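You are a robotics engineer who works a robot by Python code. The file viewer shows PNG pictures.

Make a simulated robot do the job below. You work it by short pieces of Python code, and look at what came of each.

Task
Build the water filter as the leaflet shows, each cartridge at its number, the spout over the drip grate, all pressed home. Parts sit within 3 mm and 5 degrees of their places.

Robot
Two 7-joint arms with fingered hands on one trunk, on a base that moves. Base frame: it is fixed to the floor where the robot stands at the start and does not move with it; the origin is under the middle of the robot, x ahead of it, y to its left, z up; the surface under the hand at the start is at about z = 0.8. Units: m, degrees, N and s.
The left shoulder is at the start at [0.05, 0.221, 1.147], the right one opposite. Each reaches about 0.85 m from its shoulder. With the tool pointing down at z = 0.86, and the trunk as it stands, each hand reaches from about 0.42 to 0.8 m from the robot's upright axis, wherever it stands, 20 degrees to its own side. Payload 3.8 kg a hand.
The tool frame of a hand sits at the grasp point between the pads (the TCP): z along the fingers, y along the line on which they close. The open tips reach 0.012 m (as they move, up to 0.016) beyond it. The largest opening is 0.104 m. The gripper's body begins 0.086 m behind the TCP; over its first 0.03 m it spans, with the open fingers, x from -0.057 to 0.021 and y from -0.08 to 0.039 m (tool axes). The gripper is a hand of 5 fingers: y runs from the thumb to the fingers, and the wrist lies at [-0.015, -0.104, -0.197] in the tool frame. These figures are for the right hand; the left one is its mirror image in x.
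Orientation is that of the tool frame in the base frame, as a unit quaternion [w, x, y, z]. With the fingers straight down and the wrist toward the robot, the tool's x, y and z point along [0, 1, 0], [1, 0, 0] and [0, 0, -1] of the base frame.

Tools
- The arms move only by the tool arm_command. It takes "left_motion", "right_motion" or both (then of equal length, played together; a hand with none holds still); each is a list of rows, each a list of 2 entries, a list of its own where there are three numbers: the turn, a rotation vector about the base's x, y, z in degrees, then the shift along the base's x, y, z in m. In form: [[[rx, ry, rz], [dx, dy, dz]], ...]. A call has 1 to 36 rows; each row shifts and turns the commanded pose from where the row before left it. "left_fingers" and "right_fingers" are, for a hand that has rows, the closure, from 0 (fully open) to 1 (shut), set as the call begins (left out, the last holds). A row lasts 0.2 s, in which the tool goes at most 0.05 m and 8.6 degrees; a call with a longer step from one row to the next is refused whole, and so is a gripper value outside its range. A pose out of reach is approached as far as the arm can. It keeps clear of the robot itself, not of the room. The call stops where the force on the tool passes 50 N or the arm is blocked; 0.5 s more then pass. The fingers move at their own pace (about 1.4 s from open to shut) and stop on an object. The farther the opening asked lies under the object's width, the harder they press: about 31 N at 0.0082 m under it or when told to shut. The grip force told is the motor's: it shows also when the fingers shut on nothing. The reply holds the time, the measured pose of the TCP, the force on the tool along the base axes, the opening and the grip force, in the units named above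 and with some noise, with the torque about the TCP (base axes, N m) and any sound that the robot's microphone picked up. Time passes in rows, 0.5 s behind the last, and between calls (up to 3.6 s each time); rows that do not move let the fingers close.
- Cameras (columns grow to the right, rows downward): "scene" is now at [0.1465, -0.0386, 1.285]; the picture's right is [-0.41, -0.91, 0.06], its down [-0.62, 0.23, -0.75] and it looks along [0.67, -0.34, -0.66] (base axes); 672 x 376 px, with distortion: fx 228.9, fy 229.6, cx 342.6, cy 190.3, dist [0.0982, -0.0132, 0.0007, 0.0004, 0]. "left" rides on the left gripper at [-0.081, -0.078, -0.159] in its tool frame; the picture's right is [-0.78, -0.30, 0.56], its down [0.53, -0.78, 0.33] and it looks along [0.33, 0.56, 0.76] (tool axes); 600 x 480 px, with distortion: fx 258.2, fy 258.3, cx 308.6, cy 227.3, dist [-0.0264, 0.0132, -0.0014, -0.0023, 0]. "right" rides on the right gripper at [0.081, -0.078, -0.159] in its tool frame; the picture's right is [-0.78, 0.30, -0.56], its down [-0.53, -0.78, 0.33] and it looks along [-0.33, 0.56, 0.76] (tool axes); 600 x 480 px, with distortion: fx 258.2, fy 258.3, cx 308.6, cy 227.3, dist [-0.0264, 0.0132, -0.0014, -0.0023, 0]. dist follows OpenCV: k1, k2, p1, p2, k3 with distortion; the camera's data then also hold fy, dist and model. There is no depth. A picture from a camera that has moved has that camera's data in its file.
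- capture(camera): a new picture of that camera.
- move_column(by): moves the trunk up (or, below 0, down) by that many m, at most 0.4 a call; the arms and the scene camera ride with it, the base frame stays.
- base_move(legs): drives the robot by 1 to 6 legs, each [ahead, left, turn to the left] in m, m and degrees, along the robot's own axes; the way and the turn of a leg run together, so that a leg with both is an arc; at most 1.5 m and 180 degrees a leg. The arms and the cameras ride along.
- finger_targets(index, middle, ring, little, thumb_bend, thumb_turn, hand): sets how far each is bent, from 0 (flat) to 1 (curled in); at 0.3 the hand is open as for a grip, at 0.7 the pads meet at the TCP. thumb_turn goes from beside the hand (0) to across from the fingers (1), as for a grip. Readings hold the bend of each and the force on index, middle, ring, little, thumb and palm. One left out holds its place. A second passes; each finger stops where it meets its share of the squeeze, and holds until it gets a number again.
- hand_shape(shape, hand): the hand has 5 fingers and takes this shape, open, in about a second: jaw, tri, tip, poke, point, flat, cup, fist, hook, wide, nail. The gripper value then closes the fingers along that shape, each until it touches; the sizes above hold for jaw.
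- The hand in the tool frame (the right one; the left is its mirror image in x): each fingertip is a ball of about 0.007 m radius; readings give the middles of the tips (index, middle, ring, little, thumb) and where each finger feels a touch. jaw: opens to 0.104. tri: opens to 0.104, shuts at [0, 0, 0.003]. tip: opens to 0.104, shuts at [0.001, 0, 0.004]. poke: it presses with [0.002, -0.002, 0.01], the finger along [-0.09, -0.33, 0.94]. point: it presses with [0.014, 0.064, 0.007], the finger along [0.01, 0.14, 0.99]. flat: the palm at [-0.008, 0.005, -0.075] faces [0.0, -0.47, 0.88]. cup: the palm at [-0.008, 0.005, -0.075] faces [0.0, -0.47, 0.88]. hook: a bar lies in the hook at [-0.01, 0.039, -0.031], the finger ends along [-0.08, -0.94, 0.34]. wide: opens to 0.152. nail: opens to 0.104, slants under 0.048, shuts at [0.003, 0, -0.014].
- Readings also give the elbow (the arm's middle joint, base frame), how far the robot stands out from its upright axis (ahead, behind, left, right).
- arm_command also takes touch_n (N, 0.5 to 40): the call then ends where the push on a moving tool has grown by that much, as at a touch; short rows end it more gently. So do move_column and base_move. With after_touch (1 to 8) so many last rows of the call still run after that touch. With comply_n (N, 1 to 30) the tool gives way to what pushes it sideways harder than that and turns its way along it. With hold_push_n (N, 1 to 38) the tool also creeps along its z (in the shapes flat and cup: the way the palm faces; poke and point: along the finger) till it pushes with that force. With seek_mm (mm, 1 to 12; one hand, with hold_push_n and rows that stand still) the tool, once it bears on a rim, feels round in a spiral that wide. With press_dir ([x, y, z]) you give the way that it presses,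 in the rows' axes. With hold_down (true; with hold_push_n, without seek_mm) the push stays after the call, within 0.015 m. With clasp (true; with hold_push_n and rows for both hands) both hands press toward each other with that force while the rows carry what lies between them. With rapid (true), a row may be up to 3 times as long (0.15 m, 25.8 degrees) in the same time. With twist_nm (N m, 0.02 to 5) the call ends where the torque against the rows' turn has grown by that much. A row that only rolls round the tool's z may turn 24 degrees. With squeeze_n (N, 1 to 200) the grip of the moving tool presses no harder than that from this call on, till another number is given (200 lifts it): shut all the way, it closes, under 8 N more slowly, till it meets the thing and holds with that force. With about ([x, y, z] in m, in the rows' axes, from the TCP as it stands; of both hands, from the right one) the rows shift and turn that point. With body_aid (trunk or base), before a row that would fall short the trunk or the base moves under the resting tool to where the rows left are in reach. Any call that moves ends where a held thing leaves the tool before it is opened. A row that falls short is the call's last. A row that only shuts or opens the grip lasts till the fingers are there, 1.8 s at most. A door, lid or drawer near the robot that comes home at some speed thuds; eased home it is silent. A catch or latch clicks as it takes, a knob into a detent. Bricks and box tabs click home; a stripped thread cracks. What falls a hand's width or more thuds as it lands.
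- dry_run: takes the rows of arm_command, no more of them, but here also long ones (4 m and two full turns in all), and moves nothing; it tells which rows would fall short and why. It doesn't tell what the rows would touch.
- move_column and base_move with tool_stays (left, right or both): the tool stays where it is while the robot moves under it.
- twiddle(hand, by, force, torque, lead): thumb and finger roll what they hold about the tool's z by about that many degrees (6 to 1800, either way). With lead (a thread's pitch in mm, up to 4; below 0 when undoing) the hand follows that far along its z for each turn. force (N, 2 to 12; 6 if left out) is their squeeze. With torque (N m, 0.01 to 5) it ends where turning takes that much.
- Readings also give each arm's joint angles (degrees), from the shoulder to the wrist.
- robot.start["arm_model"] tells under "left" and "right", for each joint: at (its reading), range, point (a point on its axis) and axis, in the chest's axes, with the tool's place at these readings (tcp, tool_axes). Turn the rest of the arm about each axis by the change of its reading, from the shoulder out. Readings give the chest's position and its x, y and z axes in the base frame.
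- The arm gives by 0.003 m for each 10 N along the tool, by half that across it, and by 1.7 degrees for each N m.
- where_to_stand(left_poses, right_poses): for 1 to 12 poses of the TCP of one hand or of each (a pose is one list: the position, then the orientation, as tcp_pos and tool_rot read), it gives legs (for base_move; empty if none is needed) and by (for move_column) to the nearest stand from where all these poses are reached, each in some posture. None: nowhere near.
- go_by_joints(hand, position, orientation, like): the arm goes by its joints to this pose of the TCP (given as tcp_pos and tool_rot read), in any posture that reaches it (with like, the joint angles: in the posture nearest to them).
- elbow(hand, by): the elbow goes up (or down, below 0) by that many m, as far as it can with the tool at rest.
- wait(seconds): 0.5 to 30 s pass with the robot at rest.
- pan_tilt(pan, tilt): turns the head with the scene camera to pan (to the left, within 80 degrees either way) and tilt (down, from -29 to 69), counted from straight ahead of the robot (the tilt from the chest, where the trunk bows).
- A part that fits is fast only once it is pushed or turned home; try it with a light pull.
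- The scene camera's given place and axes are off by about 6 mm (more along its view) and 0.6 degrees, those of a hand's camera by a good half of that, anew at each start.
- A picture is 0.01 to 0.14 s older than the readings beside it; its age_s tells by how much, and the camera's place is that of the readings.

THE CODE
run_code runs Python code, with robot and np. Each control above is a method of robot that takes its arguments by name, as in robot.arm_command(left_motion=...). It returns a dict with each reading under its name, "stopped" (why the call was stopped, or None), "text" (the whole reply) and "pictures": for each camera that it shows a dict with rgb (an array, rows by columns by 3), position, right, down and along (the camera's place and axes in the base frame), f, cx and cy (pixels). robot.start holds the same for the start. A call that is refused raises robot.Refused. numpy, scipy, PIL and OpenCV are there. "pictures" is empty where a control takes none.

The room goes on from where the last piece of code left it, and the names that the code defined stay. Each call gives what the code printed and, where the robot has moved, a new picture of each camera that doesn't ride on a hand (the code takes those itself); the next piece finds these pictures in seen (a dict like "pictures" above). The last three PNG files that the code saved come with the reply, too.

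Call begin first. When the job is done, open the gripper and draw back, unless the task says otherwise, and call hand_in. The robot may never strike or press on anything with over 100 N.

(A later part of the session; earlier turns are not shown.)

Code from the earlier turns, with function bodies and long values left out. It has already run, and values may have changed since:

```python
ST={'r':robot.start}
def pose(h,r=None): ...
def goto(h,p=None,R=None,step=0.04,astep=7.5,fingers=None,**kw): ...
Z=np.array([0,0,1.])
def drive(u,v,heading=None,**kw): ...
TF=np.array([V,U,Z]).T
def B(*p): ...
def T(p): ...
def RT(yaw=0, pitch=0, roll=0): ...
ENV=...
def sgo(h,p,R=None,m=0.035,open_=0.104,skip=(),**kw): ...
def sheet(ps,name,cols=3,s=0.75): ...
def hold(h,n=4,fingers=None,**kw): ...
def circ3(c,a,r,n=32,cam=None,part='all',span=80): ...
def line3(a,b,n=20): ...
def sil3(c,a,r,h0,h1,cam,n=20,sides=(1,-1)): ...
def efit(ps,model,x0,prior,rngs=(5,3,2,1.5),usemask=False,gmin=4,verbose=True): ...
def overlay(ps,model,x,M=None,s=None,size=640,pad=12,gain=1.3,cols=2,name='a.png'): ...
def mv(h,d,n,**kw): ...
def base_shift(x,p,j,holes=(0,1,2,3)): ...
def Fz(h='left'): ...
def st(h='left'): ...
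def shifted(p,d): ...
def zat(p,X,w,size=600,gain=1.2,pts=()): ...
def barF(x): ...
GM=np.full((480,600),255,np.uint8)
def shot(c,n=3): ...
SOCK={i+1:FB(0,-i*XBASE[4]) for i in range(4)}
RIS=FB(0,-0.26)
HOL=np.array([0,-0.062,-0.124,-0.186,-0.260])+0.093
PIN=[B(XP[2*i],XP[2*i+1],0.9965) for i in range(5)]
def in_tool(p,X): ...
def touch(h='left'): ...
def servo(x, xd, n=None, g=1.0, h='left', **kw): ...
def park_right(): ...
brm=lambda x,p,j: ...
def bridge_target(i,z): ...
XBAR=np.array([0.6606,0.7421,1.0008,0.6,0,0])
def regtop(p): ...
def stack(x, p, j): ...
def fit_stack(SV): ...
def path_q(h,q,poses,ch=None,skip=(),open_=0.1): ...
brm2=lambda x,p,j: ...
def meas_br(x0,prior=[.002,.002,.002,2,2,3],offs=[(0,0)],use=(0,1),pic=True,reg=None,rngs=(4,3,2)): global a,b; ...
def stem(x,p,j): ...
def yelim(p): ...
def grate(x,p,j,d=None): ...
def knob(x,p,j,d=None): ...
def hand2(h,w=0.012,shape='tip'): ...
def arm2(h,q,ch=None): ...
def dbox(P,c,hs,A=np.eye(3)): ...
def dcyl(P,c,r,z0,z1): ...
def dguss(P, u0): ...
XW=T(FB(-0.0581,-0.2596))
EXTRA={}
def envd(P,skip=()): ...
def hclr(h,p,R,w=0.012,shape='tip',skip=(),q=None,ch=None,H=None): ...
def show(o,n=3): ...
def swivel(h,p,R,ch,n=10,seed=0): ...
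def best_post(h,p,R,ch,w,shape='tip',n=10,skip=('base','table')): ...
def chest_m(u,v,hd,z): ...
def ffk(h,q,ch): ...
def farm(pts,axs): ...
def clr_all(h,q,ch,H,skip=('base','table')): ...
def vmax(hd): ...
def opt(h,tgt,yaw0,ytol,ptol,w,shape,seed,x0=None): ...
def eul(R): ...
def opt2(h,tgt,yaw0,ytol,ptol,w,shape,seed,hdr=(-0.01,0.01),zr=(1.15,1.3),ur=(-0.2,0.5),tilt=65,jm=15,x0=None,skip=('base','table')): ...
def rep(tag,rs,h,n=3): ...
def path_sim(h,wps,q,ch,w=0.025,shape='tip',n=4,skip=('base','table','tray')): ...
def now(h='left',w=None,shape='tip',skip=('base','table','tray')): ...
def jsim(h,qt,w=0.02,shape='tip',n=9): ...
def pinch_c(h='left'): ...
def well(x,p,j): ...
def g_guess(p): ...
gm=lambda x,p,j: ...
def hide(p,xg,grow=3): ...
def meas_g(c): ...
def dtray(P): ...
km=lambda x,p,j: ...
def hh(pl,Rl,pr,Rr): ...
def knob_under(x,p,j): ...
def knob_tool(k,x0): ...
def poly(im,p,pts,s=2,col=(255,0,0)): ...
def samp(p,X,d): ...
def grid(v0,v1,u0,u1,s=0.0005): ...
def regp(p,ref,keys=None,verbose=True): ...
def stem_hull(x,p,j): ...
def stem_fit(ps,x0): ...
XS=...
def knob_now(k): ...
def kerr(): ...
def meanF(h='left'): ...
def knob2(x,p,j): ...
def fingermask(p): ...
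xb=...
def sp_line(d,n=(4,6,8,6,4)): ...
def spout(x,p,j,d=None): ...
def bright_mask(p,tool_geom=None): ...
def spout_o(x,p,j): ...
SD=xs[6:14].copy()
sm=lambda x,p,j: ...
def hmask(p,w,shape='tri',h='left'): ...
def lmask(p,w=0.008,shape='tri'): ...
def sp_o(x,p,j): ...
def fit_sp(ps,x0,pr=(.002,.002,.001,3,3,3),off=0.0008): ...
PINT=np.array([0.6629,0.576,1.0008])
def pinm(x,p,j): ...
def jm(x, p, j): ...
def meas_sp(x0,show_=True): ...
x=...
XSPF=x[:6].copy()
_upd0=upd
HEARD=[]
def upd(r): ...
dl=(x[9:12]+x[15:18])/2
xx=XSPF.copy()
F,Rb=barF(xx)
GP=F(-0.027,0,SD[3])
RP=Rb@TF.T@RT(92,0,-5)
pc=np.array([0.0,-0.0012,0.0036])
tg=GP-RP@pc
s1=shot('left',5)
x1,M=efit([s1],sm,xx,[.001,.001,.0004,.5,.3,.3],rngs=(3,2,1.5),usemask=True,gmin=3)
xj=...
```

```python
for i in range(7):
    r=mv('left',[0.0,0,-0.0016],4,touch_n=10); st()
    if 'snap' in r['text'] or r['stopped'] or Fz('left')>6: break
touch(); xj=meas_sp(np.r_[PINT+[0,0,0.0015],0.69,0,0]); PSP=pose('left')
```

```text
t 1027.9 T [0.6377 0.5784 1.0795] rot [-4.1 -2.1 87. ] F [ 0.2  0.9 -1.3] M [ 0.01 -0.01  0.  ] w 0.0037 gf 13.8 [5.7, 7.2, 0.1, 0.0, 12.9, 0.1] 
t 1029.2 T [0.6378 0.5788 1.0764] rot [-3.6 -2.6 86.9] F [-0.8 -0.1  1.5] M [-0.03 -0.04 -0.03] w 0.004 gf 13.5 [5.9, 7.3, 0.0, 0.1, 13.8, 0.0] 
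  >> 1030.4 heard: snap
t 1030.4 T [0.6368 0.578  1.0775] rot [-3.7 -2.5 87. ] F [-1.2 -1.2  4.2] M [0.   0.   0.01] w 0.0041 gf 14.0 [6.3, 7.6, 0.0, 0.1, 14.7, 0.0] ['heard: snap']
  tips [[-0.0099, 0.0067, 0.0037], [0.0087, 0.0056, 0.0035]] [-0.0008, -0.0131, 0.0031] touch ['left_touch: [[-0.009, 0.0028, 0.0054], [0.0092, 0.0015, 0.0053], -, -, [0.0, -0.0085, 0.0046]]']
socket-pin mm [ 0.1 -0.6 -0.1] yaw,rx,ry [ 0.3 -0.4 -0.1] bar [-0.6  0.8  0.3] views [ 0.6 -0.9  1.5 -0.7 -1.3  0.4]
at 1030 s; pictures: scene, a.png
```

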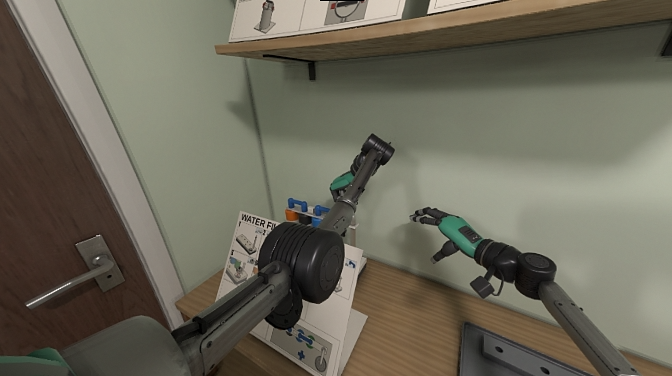

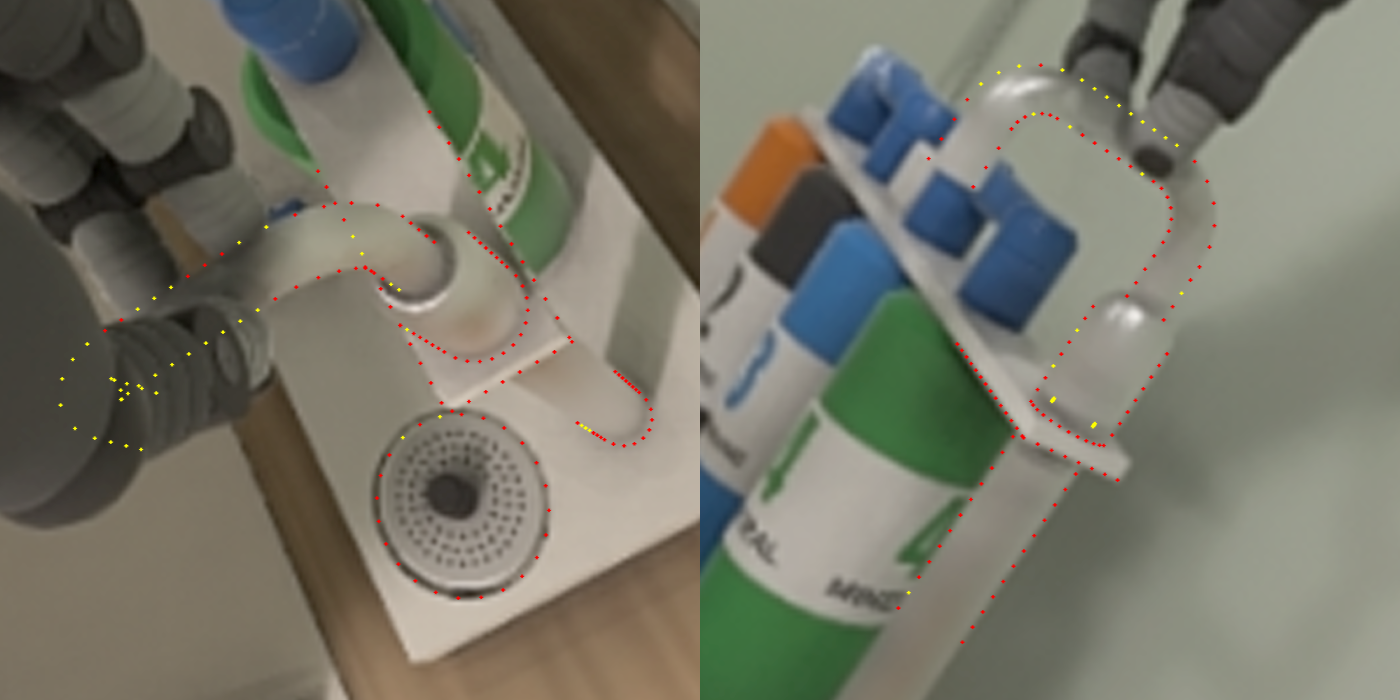

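```python
hold('left',3,1.0,squeeze_n=3); st(); hold('left',6,0.70); st(); touch()
s1=shot('left',5); s1['mask']=hmask(s1,0.032)
r=mv('left',[-0.006,0,0.03],6,touch_n=3); st(); now('left',shape='tri')
s3=shot('left',5); s3['mask']=hmask(s3,0.032)
r=mv('left',[-0.04,-0.03,0.01],5,touch_n=3); st(); now('left',shape='tri')
s4=shot('left',5); s4['mask']=hmask(s4,0.032); s2=shot('right',5); s2['mask']=lmask(s2,0.032)
x,M=efit([s1,s2,s3,s4],jm,np.r_[PINT+[0,0,0.0015],0.69,0,0,np.zeros(15)],[.001,.001,.001,2,2,2,.001,.001,.0005]+[0.0012]*12,rngs=(2,1.5,1.5),usemask=True,gmin=3,verbose=False)
print('socket-pin mm',((x[:3]-PINT)*1e3).round(1),'yaw,rx,ry',(x[3:6]-[0.69,0,0]).round(1),'bar',(x[6:9]*1e3).round(1),'views',(x[9:]*1e3).round(1)); XSPF=x[:6].copy()
print('mouth',T(barF(XSPF)[0](-SD[4],0,SD[7])).round(4),'well',XW.round(4)); print(HEARD)
overlay([s1,s2,s3,s4],jm,x,M,size=600,cols=2);
```

```text
t 1031.5 T [0.638  0.579  1.0771] rot [-3.7 -2.5 87. ] F [-0.3 -1.4  3.9] M [-0.04  0.01  0.01] w 0.0052 gf 3.2 [2.5, 2.9, 0.0, 0.0, 5.8, 0.0] 
t 1034.7 T [0.6384 0.5787 1.0773] rot [-3.5 -2.4 87. ] F [-0.8  0.6  0. ] M [ 0.01 -0.01  0.07] w 0.0299 gf 0.0 [0.0, 0.0, 0.0, 0.0, 0.1, 0.1] 
  tips [[-0.0095, 0.0232, 0.0042], [0.0092, 0.0224, 0.0042]] [0.0002, -0.0238, 0.003] touch []
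t 1036.2 T [0.6311 0.578  1.1034] rot [-3.5 -2.4 87. ] F [0.3 0.3 0. ] M [0.03 0.03 0.02] w 0.0299 gf 0.1 [0.1, 0.0, 0.1, 0.1, 0.0, 0.0] 
left [0.6311 0.578  1.1034] [87.  -0.6 -3.8] q [  77.    1.    4.   40.  -40. -102.   73.] elb [0.29 0.46 1.2 ] [(30, 'wall', 82), (65, 'br2', 0), (75, 'riser', 0), (90, 'bar', 0)]
t 1038.7 T [0.5929 0.5485 1.1155] rot [-3.5 -2.4 87. ] F [-0.2 -0.1  0.6] M [-0.01 -0.01 -0.02] w 0.0299 gf 0.1 [0.0, 0.1, 0.1, 0.0, 0.0, 0.0] 
left [0.5929 0.5485 1.1155] [87.  -0.6 -3.8] q [  67.   -1.    2.   61.  -42. -113.   68.] elb [0.27 0.44 1.15] [(68, 'wall', 82), (97, 'riser', 0), (99, 'leaf', 12), (103, 'br2', 0)]
socket-pin mm [-0.1 -0.6  0.6] yaw,rx,ry [ 2.1 -0.   0.1] bar [-0.5  0.4  0.6] views [ 1.2 -0.8  1.6 -0.6 -1.1  0.6  0.2 -1.4  1.5  0.8 -0.1  0.7]
mouth [0.6049 0.5725 1.0404] well [0.6052 0.5748 0.8446]
[(1030.4, 'heard: snap')]
at 1039 s; pictures: scene, a.png
```

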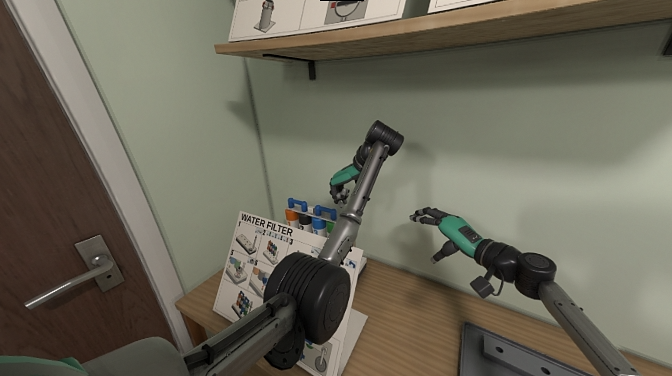

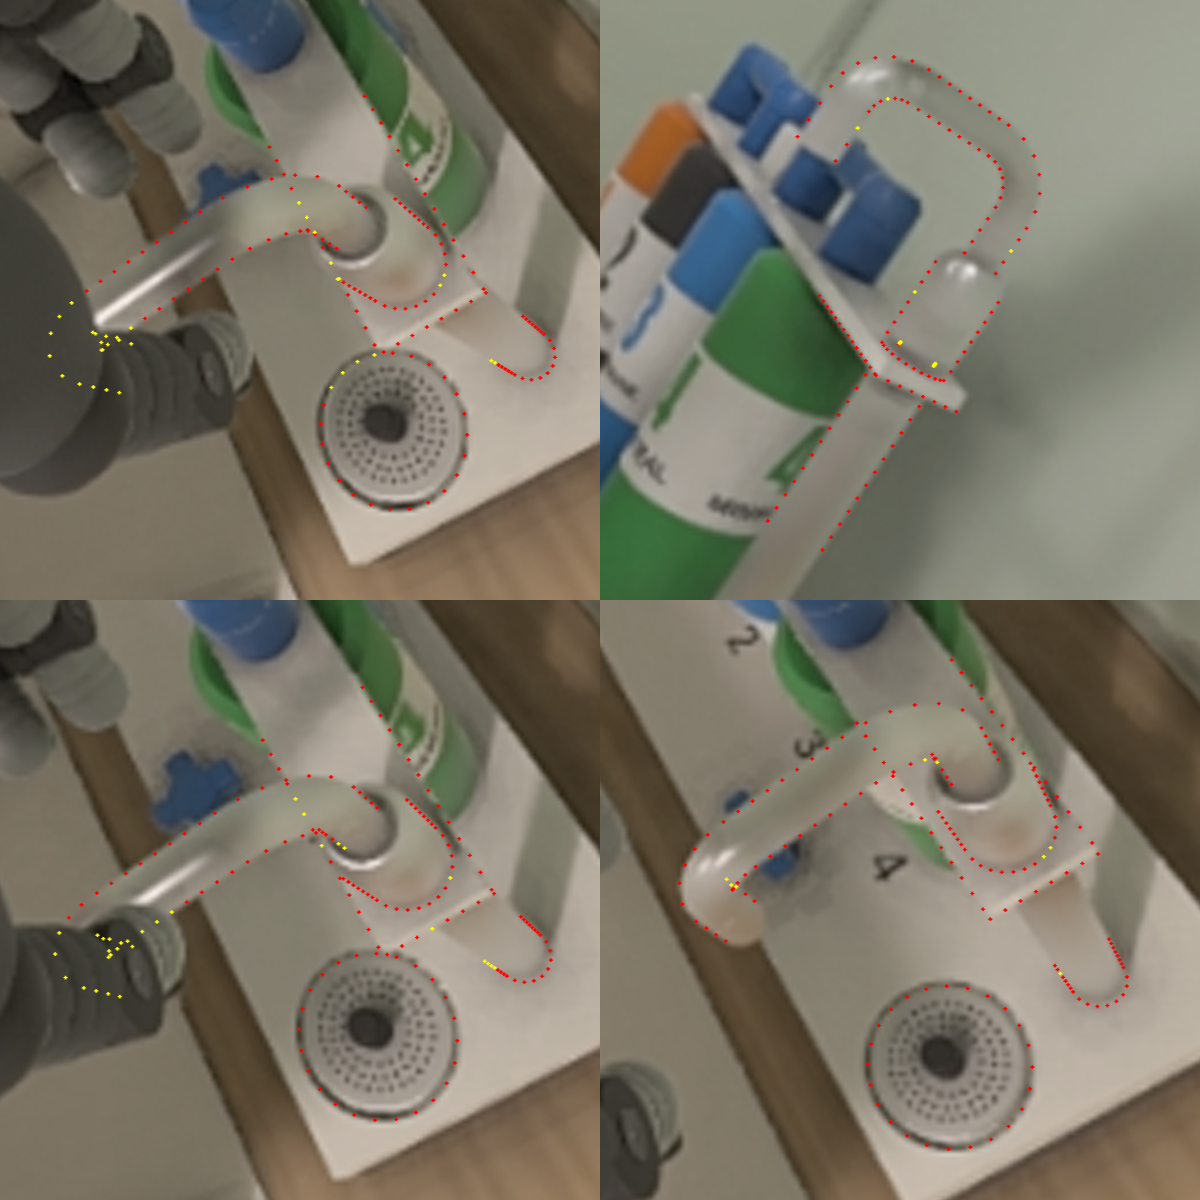

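```python
ENV['spout2']=(np.array([0.635,0.575,1.04]),np.array([0.042,0.012,0.04]),np.eye(3)); EXTRA['spout2']=lambda P:dbox(P,*ENV['spout2'])
SVF=[s4]
for p_,R_ in ((B(0.57,0.60,1.135),RT(85,0,-8)),(B(0.57,0.66,1.135),RT(85,0,-8)),(B(0.55,0.70,1.13),RT(60,0,-15)),(B(0.55,0.62,1.14),RT(20,10,-10))):
    if sgo('left',p_,R_,open_=0.03,m=0.025,step=0.025):
        upd(robot.wait(seconds=0.5)); now('left',shape='tri'); q_=shot('left',5); q_['mask']=hmask(q_,0.032)&(GM>0); SVF.append(q_)
sheet(SVF[1:],'a.png',2,1.2)
```

```text
left [0.5685 0.5994 1.1338] [85.1  0.1 -8.3] q [  61.    4.    4.   75.  -40. -112.   60.] elb [0.26 0.47 1.12] [(48, 'spout2', 46), (89, 'leaf', 12), (101, 'shelf', 90), (109, 'wall', 82)]
left [0.5718 0.6603 1.1347] [84.8 -0.1 -8. ] q [  63.    9.    8.   71.  -37. -108.   56.] elb [0.26 0.5  1.13] [(67, 'spout2', 46), (92, 'leaf', 12), (100, 'shelf', 90), (106, 'wall', 82)]
goto err [-0.0002  0.0013  0.0027] 0.2
left [0.549  0.7005 1.1327] [ 60.3   0.1 -15.1] q [  53.   14.   19.   88.  -17. -100.   32.] elb [0.24 0.53 1.09] [(73, 'leaf', 46), (110, 'spout2', 46), (116, 'br2', 0), (124, 'br1', 0)]
left [0.5493 0.6202 1.1381] [20.   9.8 -9.8] q [ 46.  12.  18. 100.   5. -98.   4.] elb [0.21 0.52 1.06] [(63, 'spout2', 0), (70, 'leaf', 46), (121, 'br2', 0), (142, 'riser', 0)]
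at 1046 s; pictures: scene, a.png
```

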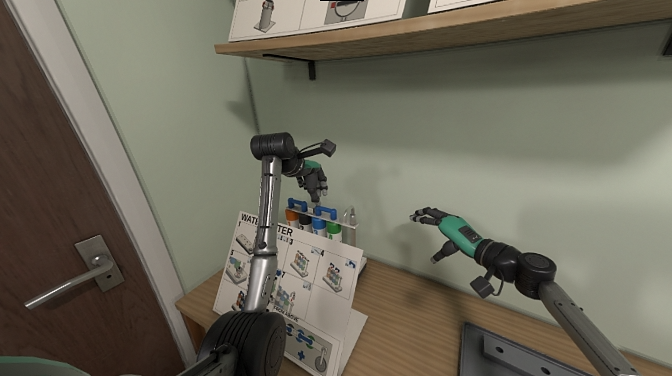

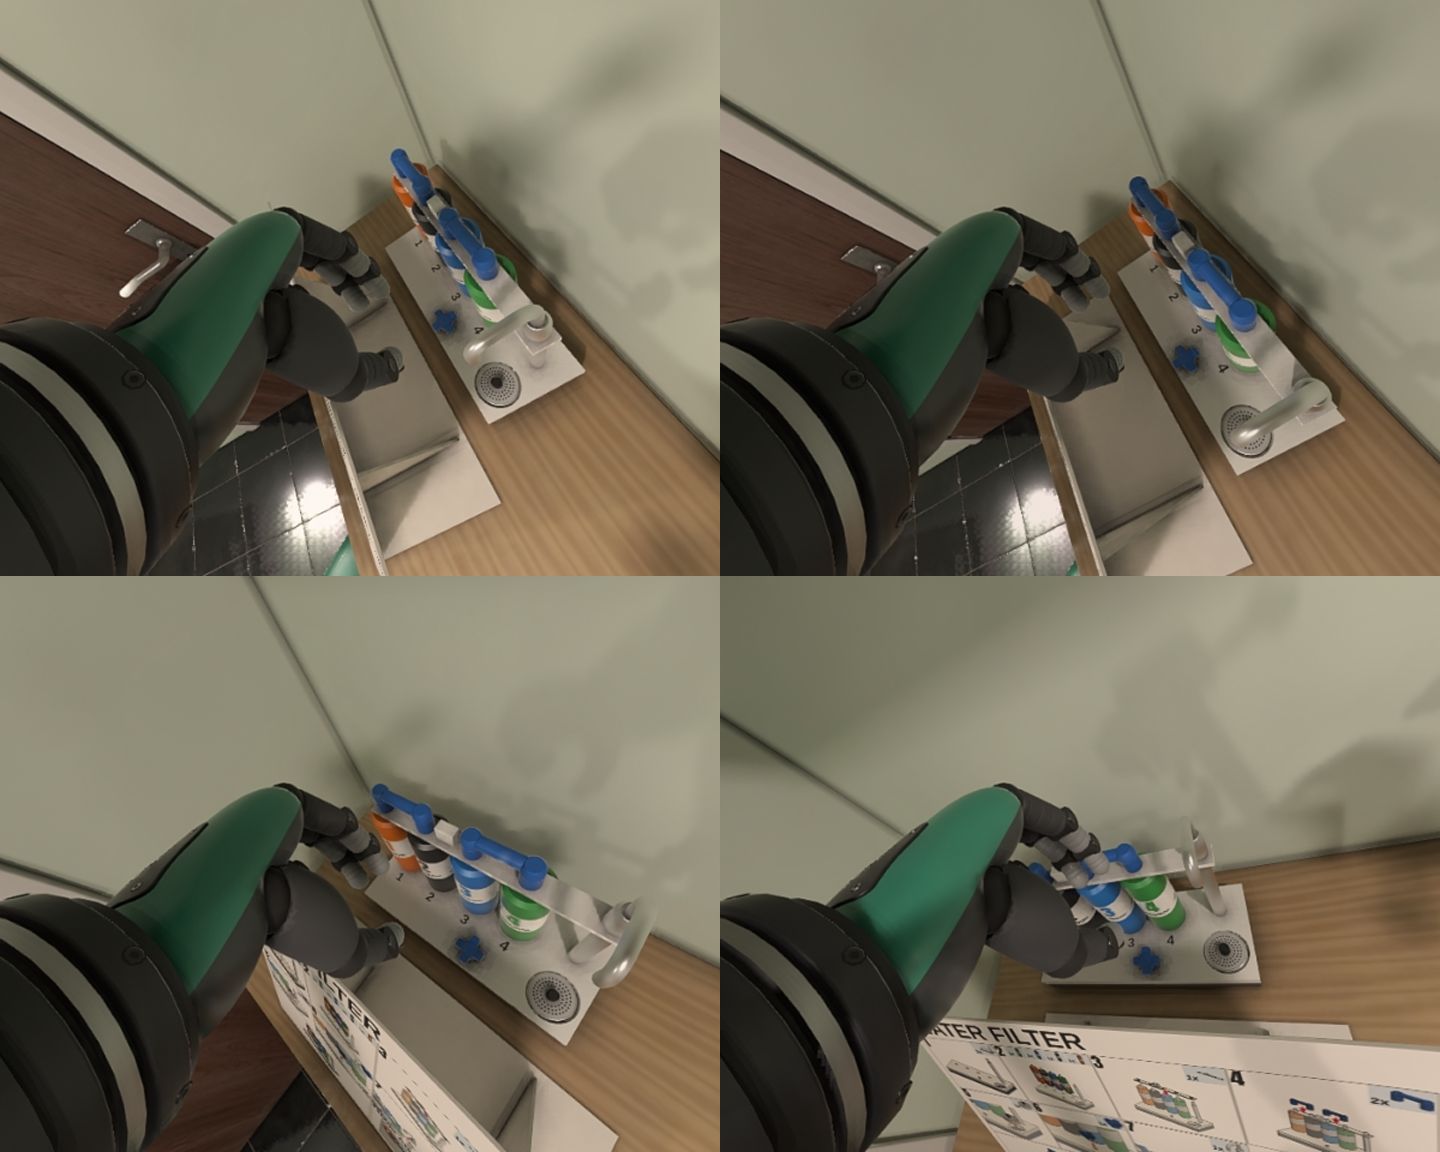

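```python
def jm2(x,p,j):
    d=x[6+3*j:9+3*j]; xx=np.array(x[:6]); xx[:3]+=d; L=spout(xx,p,j,SD)[:2]+spout(xx,p,j,SD)[3:]+base_shift(d,p,j,())
    cb=B(np.array([0.6633,0.5751,0.8446])+d)
    return L+[circ3(B(np.array([XW[0],XW[1],0.8446])+d),Z,0.0281,24)]
ps=SVF+[s2]
x,M=efit(ps,jm2,np.r_[XSPF,np.zeros(3*len(ps))],[.002,.002,.001,3,2,2]+[0.0008]*(3*len(ps)),rngs=(2,1.5,1.5),usemask=True,gmin=3,verbose=False)
print('spout',x[:3].round(4),'yaw-base,rx,ry',(x[3:6]-[0.69,0,0]).round(1),'views',(x[6:].reshape(-1,3)*1e3).round(1).tolist())
print('mouth',T(barF(x)[0](-SD[4],0,SD[7])).round(4),'well',XW.round(4),'riser',T(RIS).round(4)); XSPG=x.copy()
ims=[]
for j in (1,2,3,4):
    xx=x[:6].copy(); xx[:3]+=x[6+3*j:9+3*j]; ims+=overlay([ps[j]],sm,xx,size=600,name=None)
sheet(ims,'a.png',2,1)
xs_,M=fit_stack(SVF[1:]+[s2])
```

```text
spout [0.6623 0.5755 1.0016] yaw-base,rx,ry [2.1 0.1 0. ] views [[1.2, -0.9, 1.7], [0.5, -1.1, 1.3], [1.6, 0.4, 0.5], [-0.2, 0.5, 2.3], [-1.9, -0.3, 1.2], [1.2, 2.1, 0.6]]
mouth [0.6044 0.5726 1.0407] well [0.6052 0.5748 0.8446] riser [0.6633 0.5751 0.8446]
cart top offsets mm [[-1.3, 1.1], [-0.7, -0.2], [-1.3, -0.0], [-1.2, 0.1]] bar [-0.4  0.2 -0.4] 0.07 views [[0.1, -0.7, 0.4], [0.8, 0.5, 0.1], [0.2, 0.1, 1.2], [-0.0, -0.2, 0.2], [0.8, 1.1, 1.3]]
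at 1046 s; pictures: a.png
```

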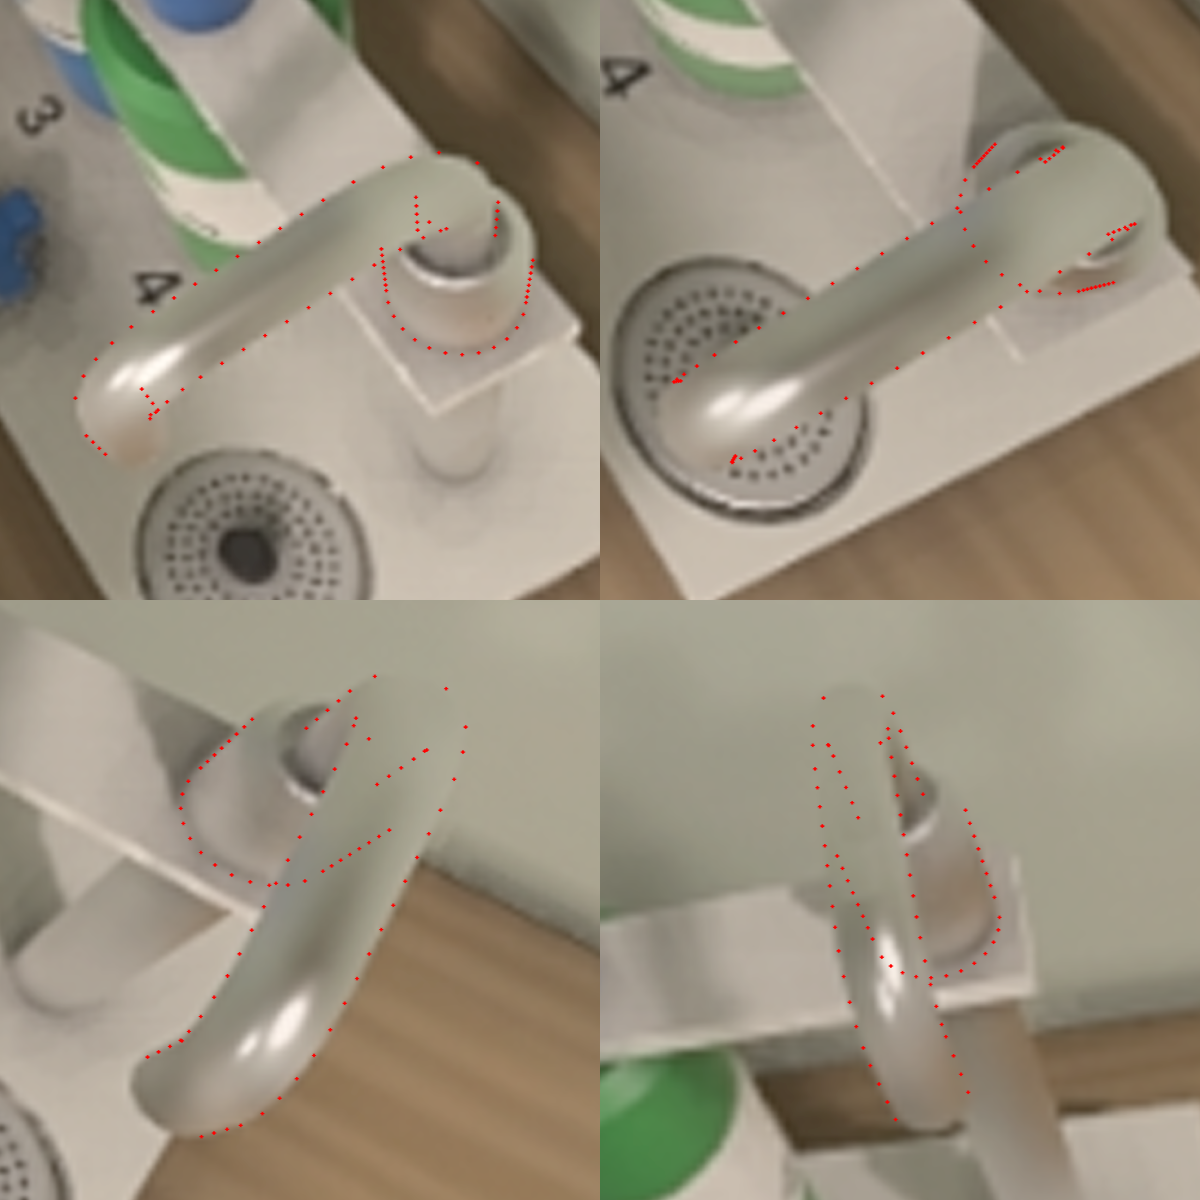

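```python
import linecache
ks=sorted([k for k in linecache.cache if k.startswith('code')],key=lambda k:int(k[4:])); print(len(ks),ks[:3],ks[-3:])
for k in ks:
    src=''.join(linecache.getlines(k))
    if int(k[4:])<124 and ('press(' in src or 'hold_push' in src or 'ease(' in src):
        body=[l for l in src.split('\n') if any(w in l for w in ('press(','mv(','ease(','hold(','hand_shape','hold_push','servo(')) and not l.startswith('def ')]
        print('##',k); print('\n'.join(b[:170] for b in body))
```

```text
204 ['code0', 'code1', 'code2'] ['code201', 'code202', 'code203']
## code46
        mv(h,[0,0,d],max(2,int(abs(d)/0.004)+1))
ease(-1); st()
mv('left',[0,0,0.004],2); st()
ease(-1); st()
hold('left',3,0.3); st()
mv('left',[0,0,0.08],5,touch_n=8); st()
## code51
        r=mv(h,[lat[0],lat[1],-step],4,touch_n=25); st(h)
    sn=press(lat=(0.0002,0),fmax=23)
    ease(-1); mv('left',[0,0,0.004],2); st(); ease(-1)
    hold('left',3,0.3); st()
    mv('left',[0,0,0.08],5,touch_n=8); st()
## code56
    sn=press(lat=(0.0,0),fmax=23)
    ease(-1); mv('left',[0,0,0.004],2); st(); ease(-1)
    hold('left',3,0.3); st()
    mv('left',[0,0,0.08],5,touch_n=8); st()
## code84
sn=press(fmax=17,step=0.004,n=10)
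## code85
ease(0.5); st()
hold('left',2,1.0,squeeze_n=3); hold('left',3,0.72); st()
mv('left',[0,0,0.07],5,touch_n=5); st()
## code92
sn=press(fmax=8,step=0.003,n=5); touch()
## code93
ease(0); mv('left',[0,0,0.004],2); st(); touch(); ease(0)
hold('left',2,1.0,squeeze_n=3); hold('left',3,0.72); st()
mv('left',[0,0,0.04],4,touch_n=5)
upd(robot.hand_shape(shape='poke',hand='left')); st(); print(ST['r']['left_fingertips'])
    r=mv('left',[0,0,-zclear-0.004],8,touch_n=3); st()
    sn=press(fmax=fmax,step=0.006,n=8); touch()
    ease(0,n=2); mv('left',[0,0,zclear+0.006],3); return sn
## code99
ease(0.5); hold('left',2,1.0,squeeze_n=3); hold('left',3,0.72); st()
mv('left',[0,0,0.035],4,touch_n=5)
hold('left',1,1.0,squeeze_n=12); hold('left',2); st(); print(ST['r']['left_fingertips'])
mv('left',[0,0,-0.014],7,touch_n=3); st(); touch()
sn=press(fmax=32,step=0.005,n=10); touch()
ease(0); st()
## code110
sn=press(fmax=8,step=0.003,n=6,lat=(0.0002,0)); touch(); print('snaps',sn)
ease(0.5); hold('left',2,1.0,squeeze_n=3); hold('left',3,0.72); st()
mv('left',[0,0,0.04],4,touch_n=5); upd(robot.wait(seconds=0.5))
at 1046 s; pictures: none, as the robot has not moved
```

```python
print(park_right()); now('right',shape='tri')
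assert sgo('left',B(0.60,0.66,1.15),RT(15,0,0),open_=0.03,m=0.025,step=0.025); now('left',shape='tri')
drive(0.38,-0.03,-48); now('left',shape='tri'); now('right',shape='tri')
hold('left',7,1.0,squeeze_n=12); touch(); print(ST['r']['left_fingertips'])
print([T(PIN[i]).round(4) for i in range(4)])
assert sgo('left',B(0.655,0.80,1.10),RT(10,0,0),open_=0.02,m=0.02,step=0.025); now('left',shape='tri')
h1=shot('left',5); h1['mask']=hmask(h1,0.0)
sheet([zat(h1,B(0.661,0.80,1.03),70,700,pts=[B(*T(PIN[i])[:2],1.0372) for i in range(4)])],'a.png',1,1)
```

```text
goto err [-0.0016 -0.002  -0.0016] 0.5
True
right [0.4735 0.033  1.1084] [50.5 25.1 -0.1] q [ 44.  72. -36. 113. 103. -43. -26.] elb [ 0.08 -0.26  1.18] [(234, 'wall', 12), (242, 'shelf', 78), (265, 'tray2', 46), (271, 'tabletop', 46)]
left [0.6014 0.6609 1.1488] [14.6 -0.1  0.3] q [ 65.  19.  10.  69.   4. -96.  -5.] elb [0.25 0.55 1.15] [(87, 'spout2', 46), (93, 'shelf', 93), (102, 'br2', 0), (104, 'wall', 7)]
base at [ 0.3735 -0.0315  0.    ] -48.3
left [0.5989 0.8022 1.149 ] [14.6 -0.   0.2] q [ 65.  19.  10.  69.   4. -96.  -5.] elb [0.25 0.7  1.15] [(94, 'shelf', 93), (102, 'br1', 0), (107, 'wall', 7), (111, 'leaf', 46)]
right [0.4691 0.1764 1.1091] [50.3 24.9 -0.1] q [ 44.  72. -36. 113. 103. -43. -26.] elb [ 0.08 -0.12  1.18] [(233, 'leaf', 0), (238, 'wall', 12), (242, 'shelf', 78), (265, 'tray2', 46)]
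  tips [[-0.0081, 0.0027, 0.004], [0.0099, 0.0007, 0.0032]] [0.0004, -0.0041, 0.0024] touch []
[[-0.0081, 0.0027, 0.004], [0.0099, 0.0007, 0.0032], [0.0242, -0.0065, -0.064], [0.0366, -0.0063, -0.0687], [0.0004, -0.0041, 0.0024]]
[array([0.6604, 0.8353, 0.9965]), array([0.6609, 0.773 , 0.9965]), array([0.6599, 0.7123, 0.9965]), array([0.6612, 0.65  , 0.9965])]
left [0.654  0.8014 1.1002] [10.1 -0.1 -0.1] q [ 71.  19.   8.  48.   6. -81.  -9.] elb [0.26 0.69 1.17] [(50, 'br1', 12), (60, 'wall', 11), (82, 'br2', 0), (86, 'bar', 12)]
at 1056 s; pictures: scene, a.png
```

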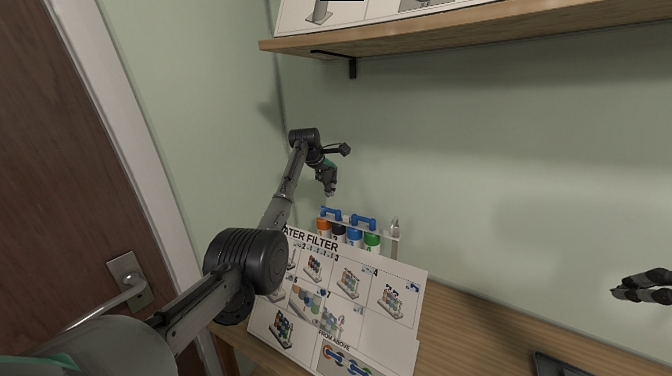

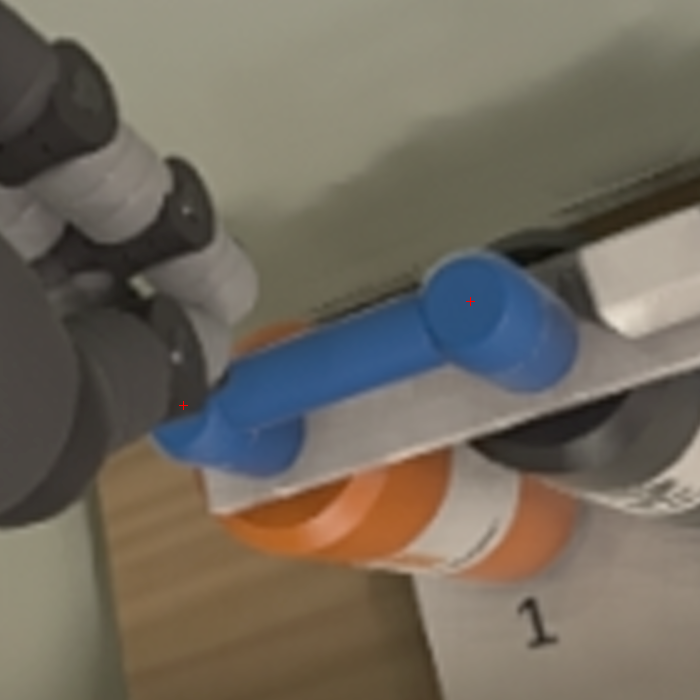

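```python
RC=RT(8,0,0); ct=np.array([0.0005,-0.0022,0.0115])
def cap_press(i,fmax=8.5):
    c=B(*(T(SOCK[i+1])[:2]+[-0.0005,0]),1.0372); tg=c-RC@ct
    goto('left',tg+Z*0.02,RC,step=0.02,touch_n=4); goto('left',tg+Z*0.006,RC,step=0.005,touch_n=3)
    e=T(tg-pose('left')[0]); r=mv('left',[e[0]*0.7,e[1]*0.7,-0.010],8,touch_n=3); st()
    for k in range(7):
        r=mv('left',[0,0,-0.002],4,touch_n=12); F=T(ST['r']['left_contact_force'])
        if r['stopped'] or F[2]>fmax or np.linalg.norm(F[:2])>2.8: break
    st(); touch(); mv('left',[0,0,0.012],6); mv('left',[0,0,0.015],2)
for i in (0,1): print('leg',i+1); cap_press(i)
print(HEARD)
```

```text
leg 1
STOPPED: stopped in row 8 (left hand): the force on the tool changed by as much as was asked; the commanded pose now lies on the row's line, as far along as the tool got
t 1061.3 T [0.6623 0.8352 1.0465] rot [0.4 0.3 8. ] F [-0.6 -0.   1.6] M [-0.02  0.01  0.01] w 0.0 gf 11.6 [0.0, 0.1, 0.0, 0.1, 0.0, 0.1] 
t 1064.2 T [0.6602 0.8339 1.0478] rot [ 0.4 -0.   8.1] F [-0.5 -0.2  9.4] M [-0.04  0.03  0.03] w 0.0 gf 11.5 [0.0, 0.1, 0.0, 0.1, 19.5, 0.0] 
  tips [[-0.0081, 0.0027, 0.004], [0.0099, 0.0007, 0.0032]] [0.0, -0.003, 0.0017] touch ['left_touch: [-, -, -, -, [-0.0009, -0.0034, 0.0068]]']
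leg 2
STOPPED: stopped in row 8 (left hand): the force on the tool changed by as much as was asked; the commanded pose now lies on the row's line, as far along as the tool got
t 1073.1 T [0.6627 0.7734 1.0479] rot [0.  0.1 8.2] F [ 0.  -0.3  0.4] M [-0.03  0.01  0.02] w 0.0 gf 11.7 [0.0, 0.0, 0.0, 0.0, 0.1, 0.0] 
t 1076.4 T [0.6629 0.7733 1.0476] rot [-0.1 -0.2  8. ] F [-0.2  1.1  8.9] M [-0.05  0.08 -0.01] w 0.0 gf 12.1 [0.1, 0.1, 0.0, 0.0, 19.5, 0.0] 
  tips [[-0.0081, 0.0027, 0.004], [0.0099, 0.0007, 0.0032]] [0.0, -0.003, 0.0017] touch ['left_touch: [-, -, -, -, [-0.0017, -0.0026, 0.006]]']
[(1030.4, 'heard: snap')]
at 1079 s; pictures: scene
```

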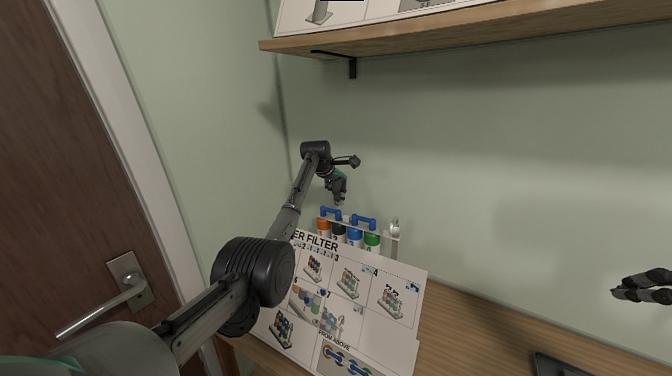

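```python
RC=RT(0,0,0)
for i in (2,3):
    c=B(*(T(SOCK[i+1])[:2]),1.0372); o=hclr('left',c-RC@ct,RC,0.0,'tri',skip=('br2','bar')); print(show(o)); assert o[0][0]>0.02
    print('leg',i+1); cap_press(i); now('left',shape='tri')
print(HEARD)
```

```text
[(33, 'br1', 12), (47, 'c3', 0), (51, 'wall', 11)]
leg 3
STOPPED: stopped in row 8 (left hand): the force on the tool changed by as much as was asked; the commanded pose now lies on the row's line, as far along as the tool got
t 1085.2 T [0.6637 0.7104 1.0469] rot [-0.  -0.1 -0.2] F [-0.6  0.7  1. ] M [-0.02  0.03  0.03] w 0.0 gf 11.7 [0.1, 0.1, 0.1, 0.0, 0.0, 0.0] 
t 1088.2 T [0.6632 0.7101 1.0466] rot [-0.  -0.4 -0.2] F [-0.2  1.9  8.9] M [-0.04  0.03 -0.02] w 0.0 gf 12.3 [0.0, 0.0, 0.0, 0.0, 20.7, 0.0] 
  tips [[-0.0081, 0.0027, 0.004], [0.0099, 0.0007, 0.0032]] [0.0, -0.0021, 0.0026] touch ['left_touch: [-, -, -, -, [-0.0009, -0.0024, 0.0055]]']
left [0.6636 0.7108 1.0694] [-0.1  0.1 -0.1] q [ 65.  12.   6.  54.   9. -81. -12.] elb [0.26 0.66 1.14] [(19, 'br2', 12), (41, 'br1', 12), (51, 'wall', 23), (55, 'bar', 12)]
[(44, 'spout2', 7), (47, 'c4', 0), (50, 'wall', 11)]
leg 4
STOPPED: stopped in row 8 (left hand): the force on the tool changed by as much as was asked; the commanded pose now lies on the row's line, as far along as the tool got
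t 1096.8 T [0.6644 0.6488 1.0471] rot [ 0.2 -0.1  0.1] F [ 0.6 -0.7  2.7] M [-0.01 -0.01  0.  ] w 0.0 gf 9.5 [0.1, 0.1, 0.1, 0.1, 0.0, 0.0] 
t 1100.3 T [0.6635 0.6493 1.0473] rot [ 0.2 -0.4  0.1] F [1.2 0.6 9.3] M [-0.    0.07 -0.01] w 0.0 gf 11.7 [0.0, 0.1, 0.0, 0.1, 23.9, 0.0] 
  tips [[-0.0089, 0.0017, 0.0038], [0.0089, 0.0017, 0.004]] [-0.0002, -0.0034, 0.0022] touch ['left_touch: [-, -, -, -, [-0.0014, -0.003, 0.0058]]']
left [0.6645 0.6498 1.0691] [-0.1  0.1  0.3] q [ 63.  12.  -6.  59.  13. -82.  -1.] elb [0.26 0.65 1.13] [(19, 'br2', 0), (45, 'spout2', 3), (51, 'wall', 23), (55, 'bar', 0)]
[(1030.4, 'heard: snap')]
at 1103 s; pictures: scene
```

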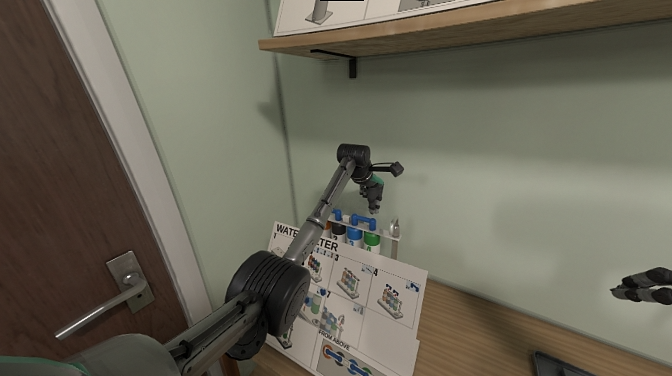

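```python
mv('left',[-0.02,0.02,0.06],4); hold('left',5,0.6)
FV=[]
for p_,R_ in ((B(0.60,0.86,1.125),RT(5,0,0)),(B(0.62,0.78,1.125),RT(20,0,0)),(B(0.57,0.74,1.13),RT(55,0,-10)),(B(0.57,0.66,1.135),RT(55,0,-10))):
    if sgo('left',p_,R_,open_=0.045,m=0.025,step=0.025):
        upd(robot.wait(seconds=0.5)); now('left',shape='tri'); q_=shot('left',5); q_['mask']=hmask(q_,0.045)&(GM>0); FV.append(q_)
xs_,M=fit_stack(FV)
FS=[shifted(p,-xs_[12+3*j:15+3*j]) for j,p in enumerate(FV)]
for k in (1,2):
    xb_,_=efit(FS,brm,bridge_target(k,1.0012),[.002,.002,.002,2,2,3],rngs=(2,1.5,1.5),usemask=True,verbose=False); print('bridge',k,'dev mm',((xb_[:3]-np.array(bridge_target(k,1.0008))[:3])*1e3).round(1),'ang',(xb_[3:6]-np.array(bridge_target(k,1.0))[3:6]).round(1))
xq,_=efit(FS[1:],sm,XSPG[:6],[.001,.001,.001,2,1,1],rngs=(2,1.5,1.5),usemask=True,gmin=3,verbose=False); print('spout',xq[:3].round(4),(xq[3:6]-[0.69,0,0]).round(1))
for f in FS: f['mask']=fingermask(f)&f['mask']
xk_,_=efit(FS[2:],knob2,np.r_[XS[0],XS[1],0.8446,92,0,0,xb[6:]],[.001,.001,.001,4,1,1,.0002,.0002],rngs=(2,1.5,1.5),usemask=True,verbose=False); print('knob',xk_[:3].round(4),(xk_[3:6]-[90.69,0,0]).round(1))
sheet([zat(p,B(0.64,0.70,0.95),125,640) for p in FV],'a.png',2,1); print(HEARD)
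```

```text
goto err [ 0.0027  0.0014 -0.0002] 0.4
left [0.6007 0.8629 1.1245] [ 5.2 -0.2 -0.3] q [ 67.  30.   5.  56.  21. -88. -16.] elb [0.24 0.74 1.17] [(78, 'br1', 0), (92, 'leaf', 46), (97, 'lwall', 90), (102, 'wall', 7)]
left [0.6196 0.779  1.1247] [20.   0.2  0.4] q [ 63.  22.  -1.  67.   8. -92.   8.] elb [0.25 0.7  1.14] [(75, 'br1', 0), (83, 'wall', 7), (92, 'br2', 0), (110, 'leaf', 46)]
left [0.5693 0.7391 1.129 ] [ 55.   -0.2 -10.3] q [  54.   16.    0.   88.  -10. -107.   43.] elb [0.23 0.67 1.09] [(80, 'leaf', 46), (97, 'br1', 0), (102, 'br2', 0), (125, 'shelf', 90)]
left [0.5724 0.6601 1.1347] [55.1  0.  -9.8] q [  55.    9.   -6.   89.  -15. -111.   49.] elb [0.24 0.63 1.1 ] [(72, 'spout2', 46), (87, 'leaf', 46), (101, 'br2', 0), (116, 'shelf', 90)]
cart top offsets mm [[0.0, 0.2], [-0.4, -0.3], [-1.0, -0.0], [-0.8, 0.0]] bar [-0.9  1.3  4. ] -0.21 views [[0.3, 0.5, 0.3], [0.1, 0.9, -0.5], [0.5, 0.2, 0.3], [0.2, 0.0, 0.1]]
bridge 1 dev mm [ 1.2  0.2 -1.9] ang [ 1.1  1.1 -2.6]
bridge 2 dev mm [ 1.1 -0.5 -0.4] ang [-0.  -0.1 -0.4]
spout [0.6629 0.5755 1.0006] [ 2.4 -0.2  0.3]
knob [0.5907 0.6799 0.8448] [ 2.7 -0.4 -0.3]
[(1030.4, 'heard: snap')]
at 1117 s; pictures: scene, a.png
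```

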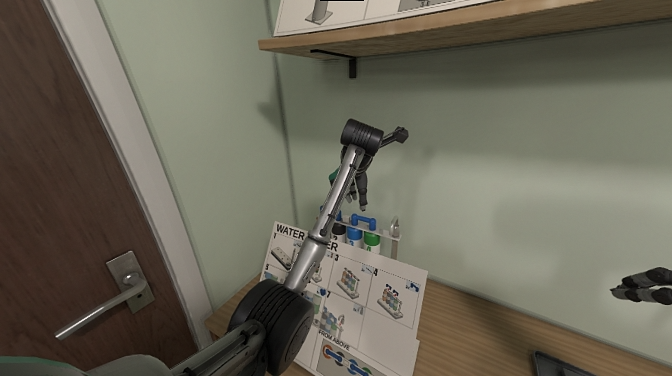

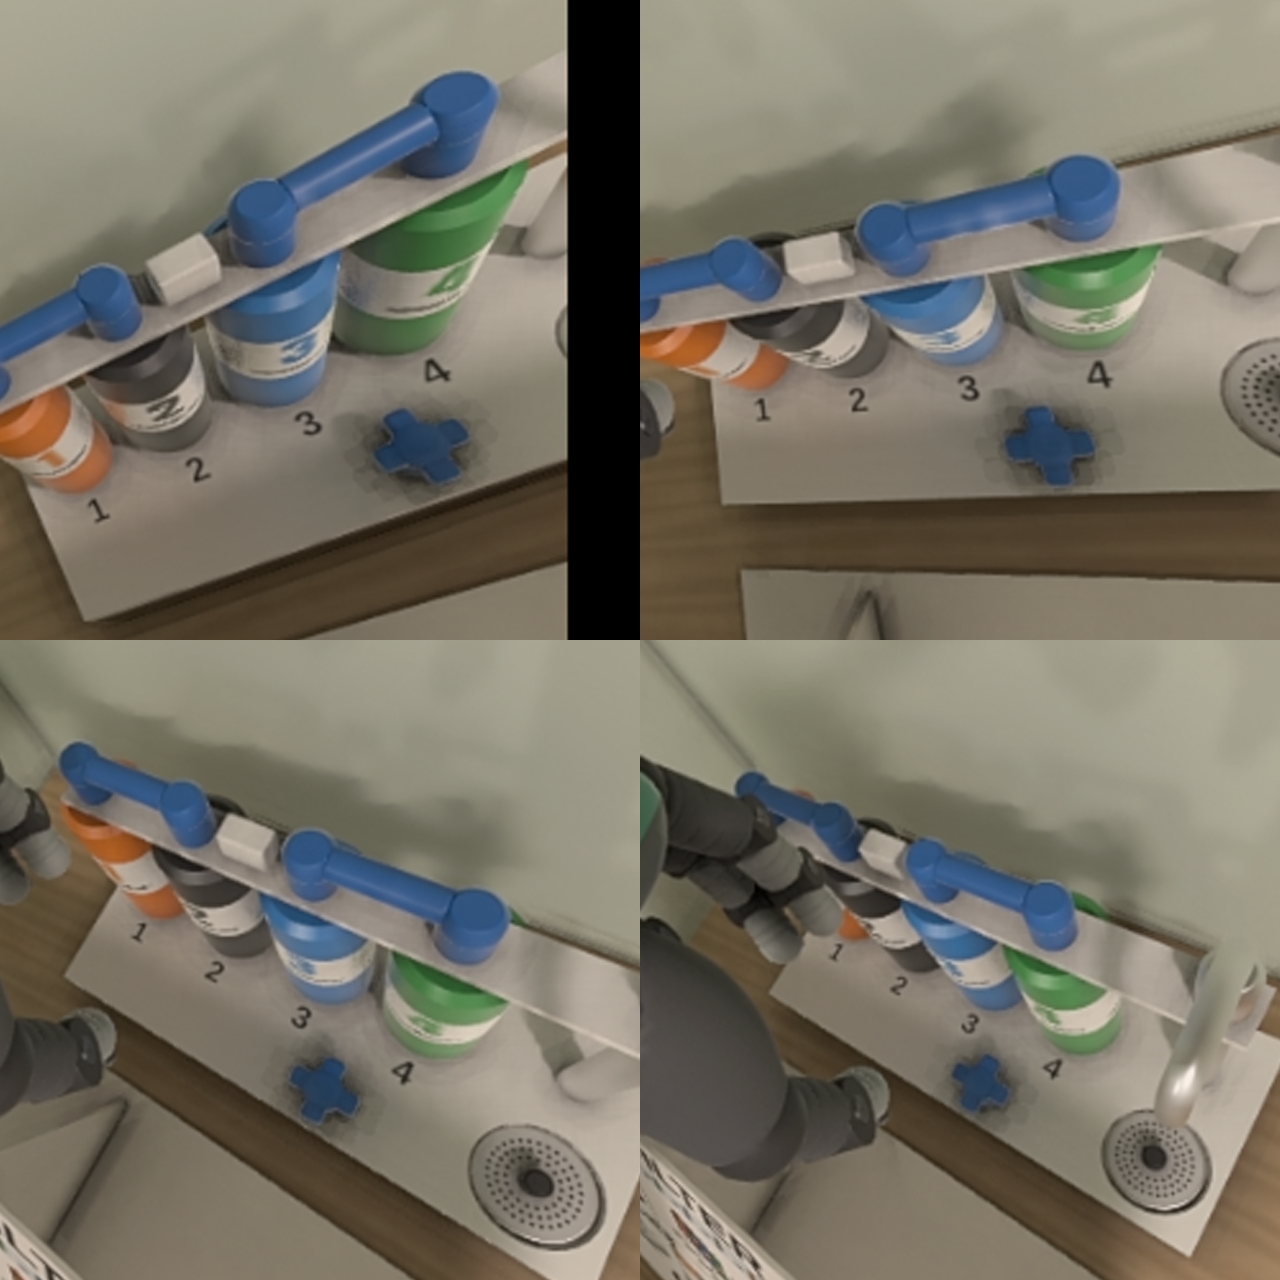

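```python
assert sgo('left',B(0.53,0.70,1.17),RT(15,0,0),open_=0.045,m=0.025,step=0.025)
RV=[]
for p_,R_ in ((B(0.60,0.34,1.06),RT(62,50)),(B(0.64,0.40,1.02),RT(66,50))):
    if sgo('right',p_,R_,m=0.035):
        upd(robot.wait(seconds=0.5)); now('right',shape='tri',w=0.104); q_=shot('right',5); q_['mask']=hmask(q_,0.104,h='right'); RV.append(q_)
def barz(x,p,j):
    F,Rb=barF(XBAR+np.r_[x[:3]+x[3+3*j:6+3*j],0,0,0]); l0=HOL[0]+0.0147; l1=HOL[4]-0.0147; d=x[3+3*j:6+3*j]
    L=[line3(F(-0.014,l1,-0.0055),F(-0.014,l0,-0.0055),30),line3(F(-0.014,l1,-0.0055),F(0.014,l1,-0.0055),8),line3(F(0.014,l1,0),F(0.014,l1,-0.0055),3)]
    cb=B(np.array([0.6633,0.5751,0.8446])+d)
    return L+base_shift(d,p,j,())+sil3(cb,Z,0.009,0.01,0.14,p,12)
x,M=efit(RV,barz,np.zeros(3+3*len(RV)),[.001,.001,.003]+[.001]*(3*len(RV)),rngs=(2,1.5,1.5),usemask=True,gmin=3)
sheet([zat(RV[-1],B(0.66,0.62,0.99),55,700,pts=[barF(XBAR)[0](-0.014,l,z) for l in np.linspace(HOL[4]-0.0147,HOL[0]+0.0147,9) for z in (0,-0.0055)]),zat(RV[-1],B(0.63,0.62,0.94),115,700)],'a.png',2,1)
```

```text
right [0.5985 0.3421 1.0613] [61.9 50.  -0.1] q [ 47.  25. -35.  73. 115. -42. -71.] elb [0.2  0.04 1.07] [(120, 'wall', 39), (139, 'leaf', 0), (174, 'spout2', 0), (200, 'bar', 0)]
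right [0.6421 0.3994 1.0184] [65.9 50.1 -0.1] q [ 58.   7. -32.  40. 118. -52. -90.] elb [0.25 0.13 1.1 ] [(74, 'wall', 39), (115, 'spout2', 0), (125, 'riser', 0), (125, 'bar', 0)]
n 324 med px 0.21 x [-0.0004  0.0003  0.0001  0.0004  0.0016 -0.0005  0.0005  0.0016 -0.0002] sd [0.0005 0.0008 0.0003 0.0002 0.0004 0.0003 0.0002 0.0003 0.0002]
at 1123 s; pictures: scene, a.png
```

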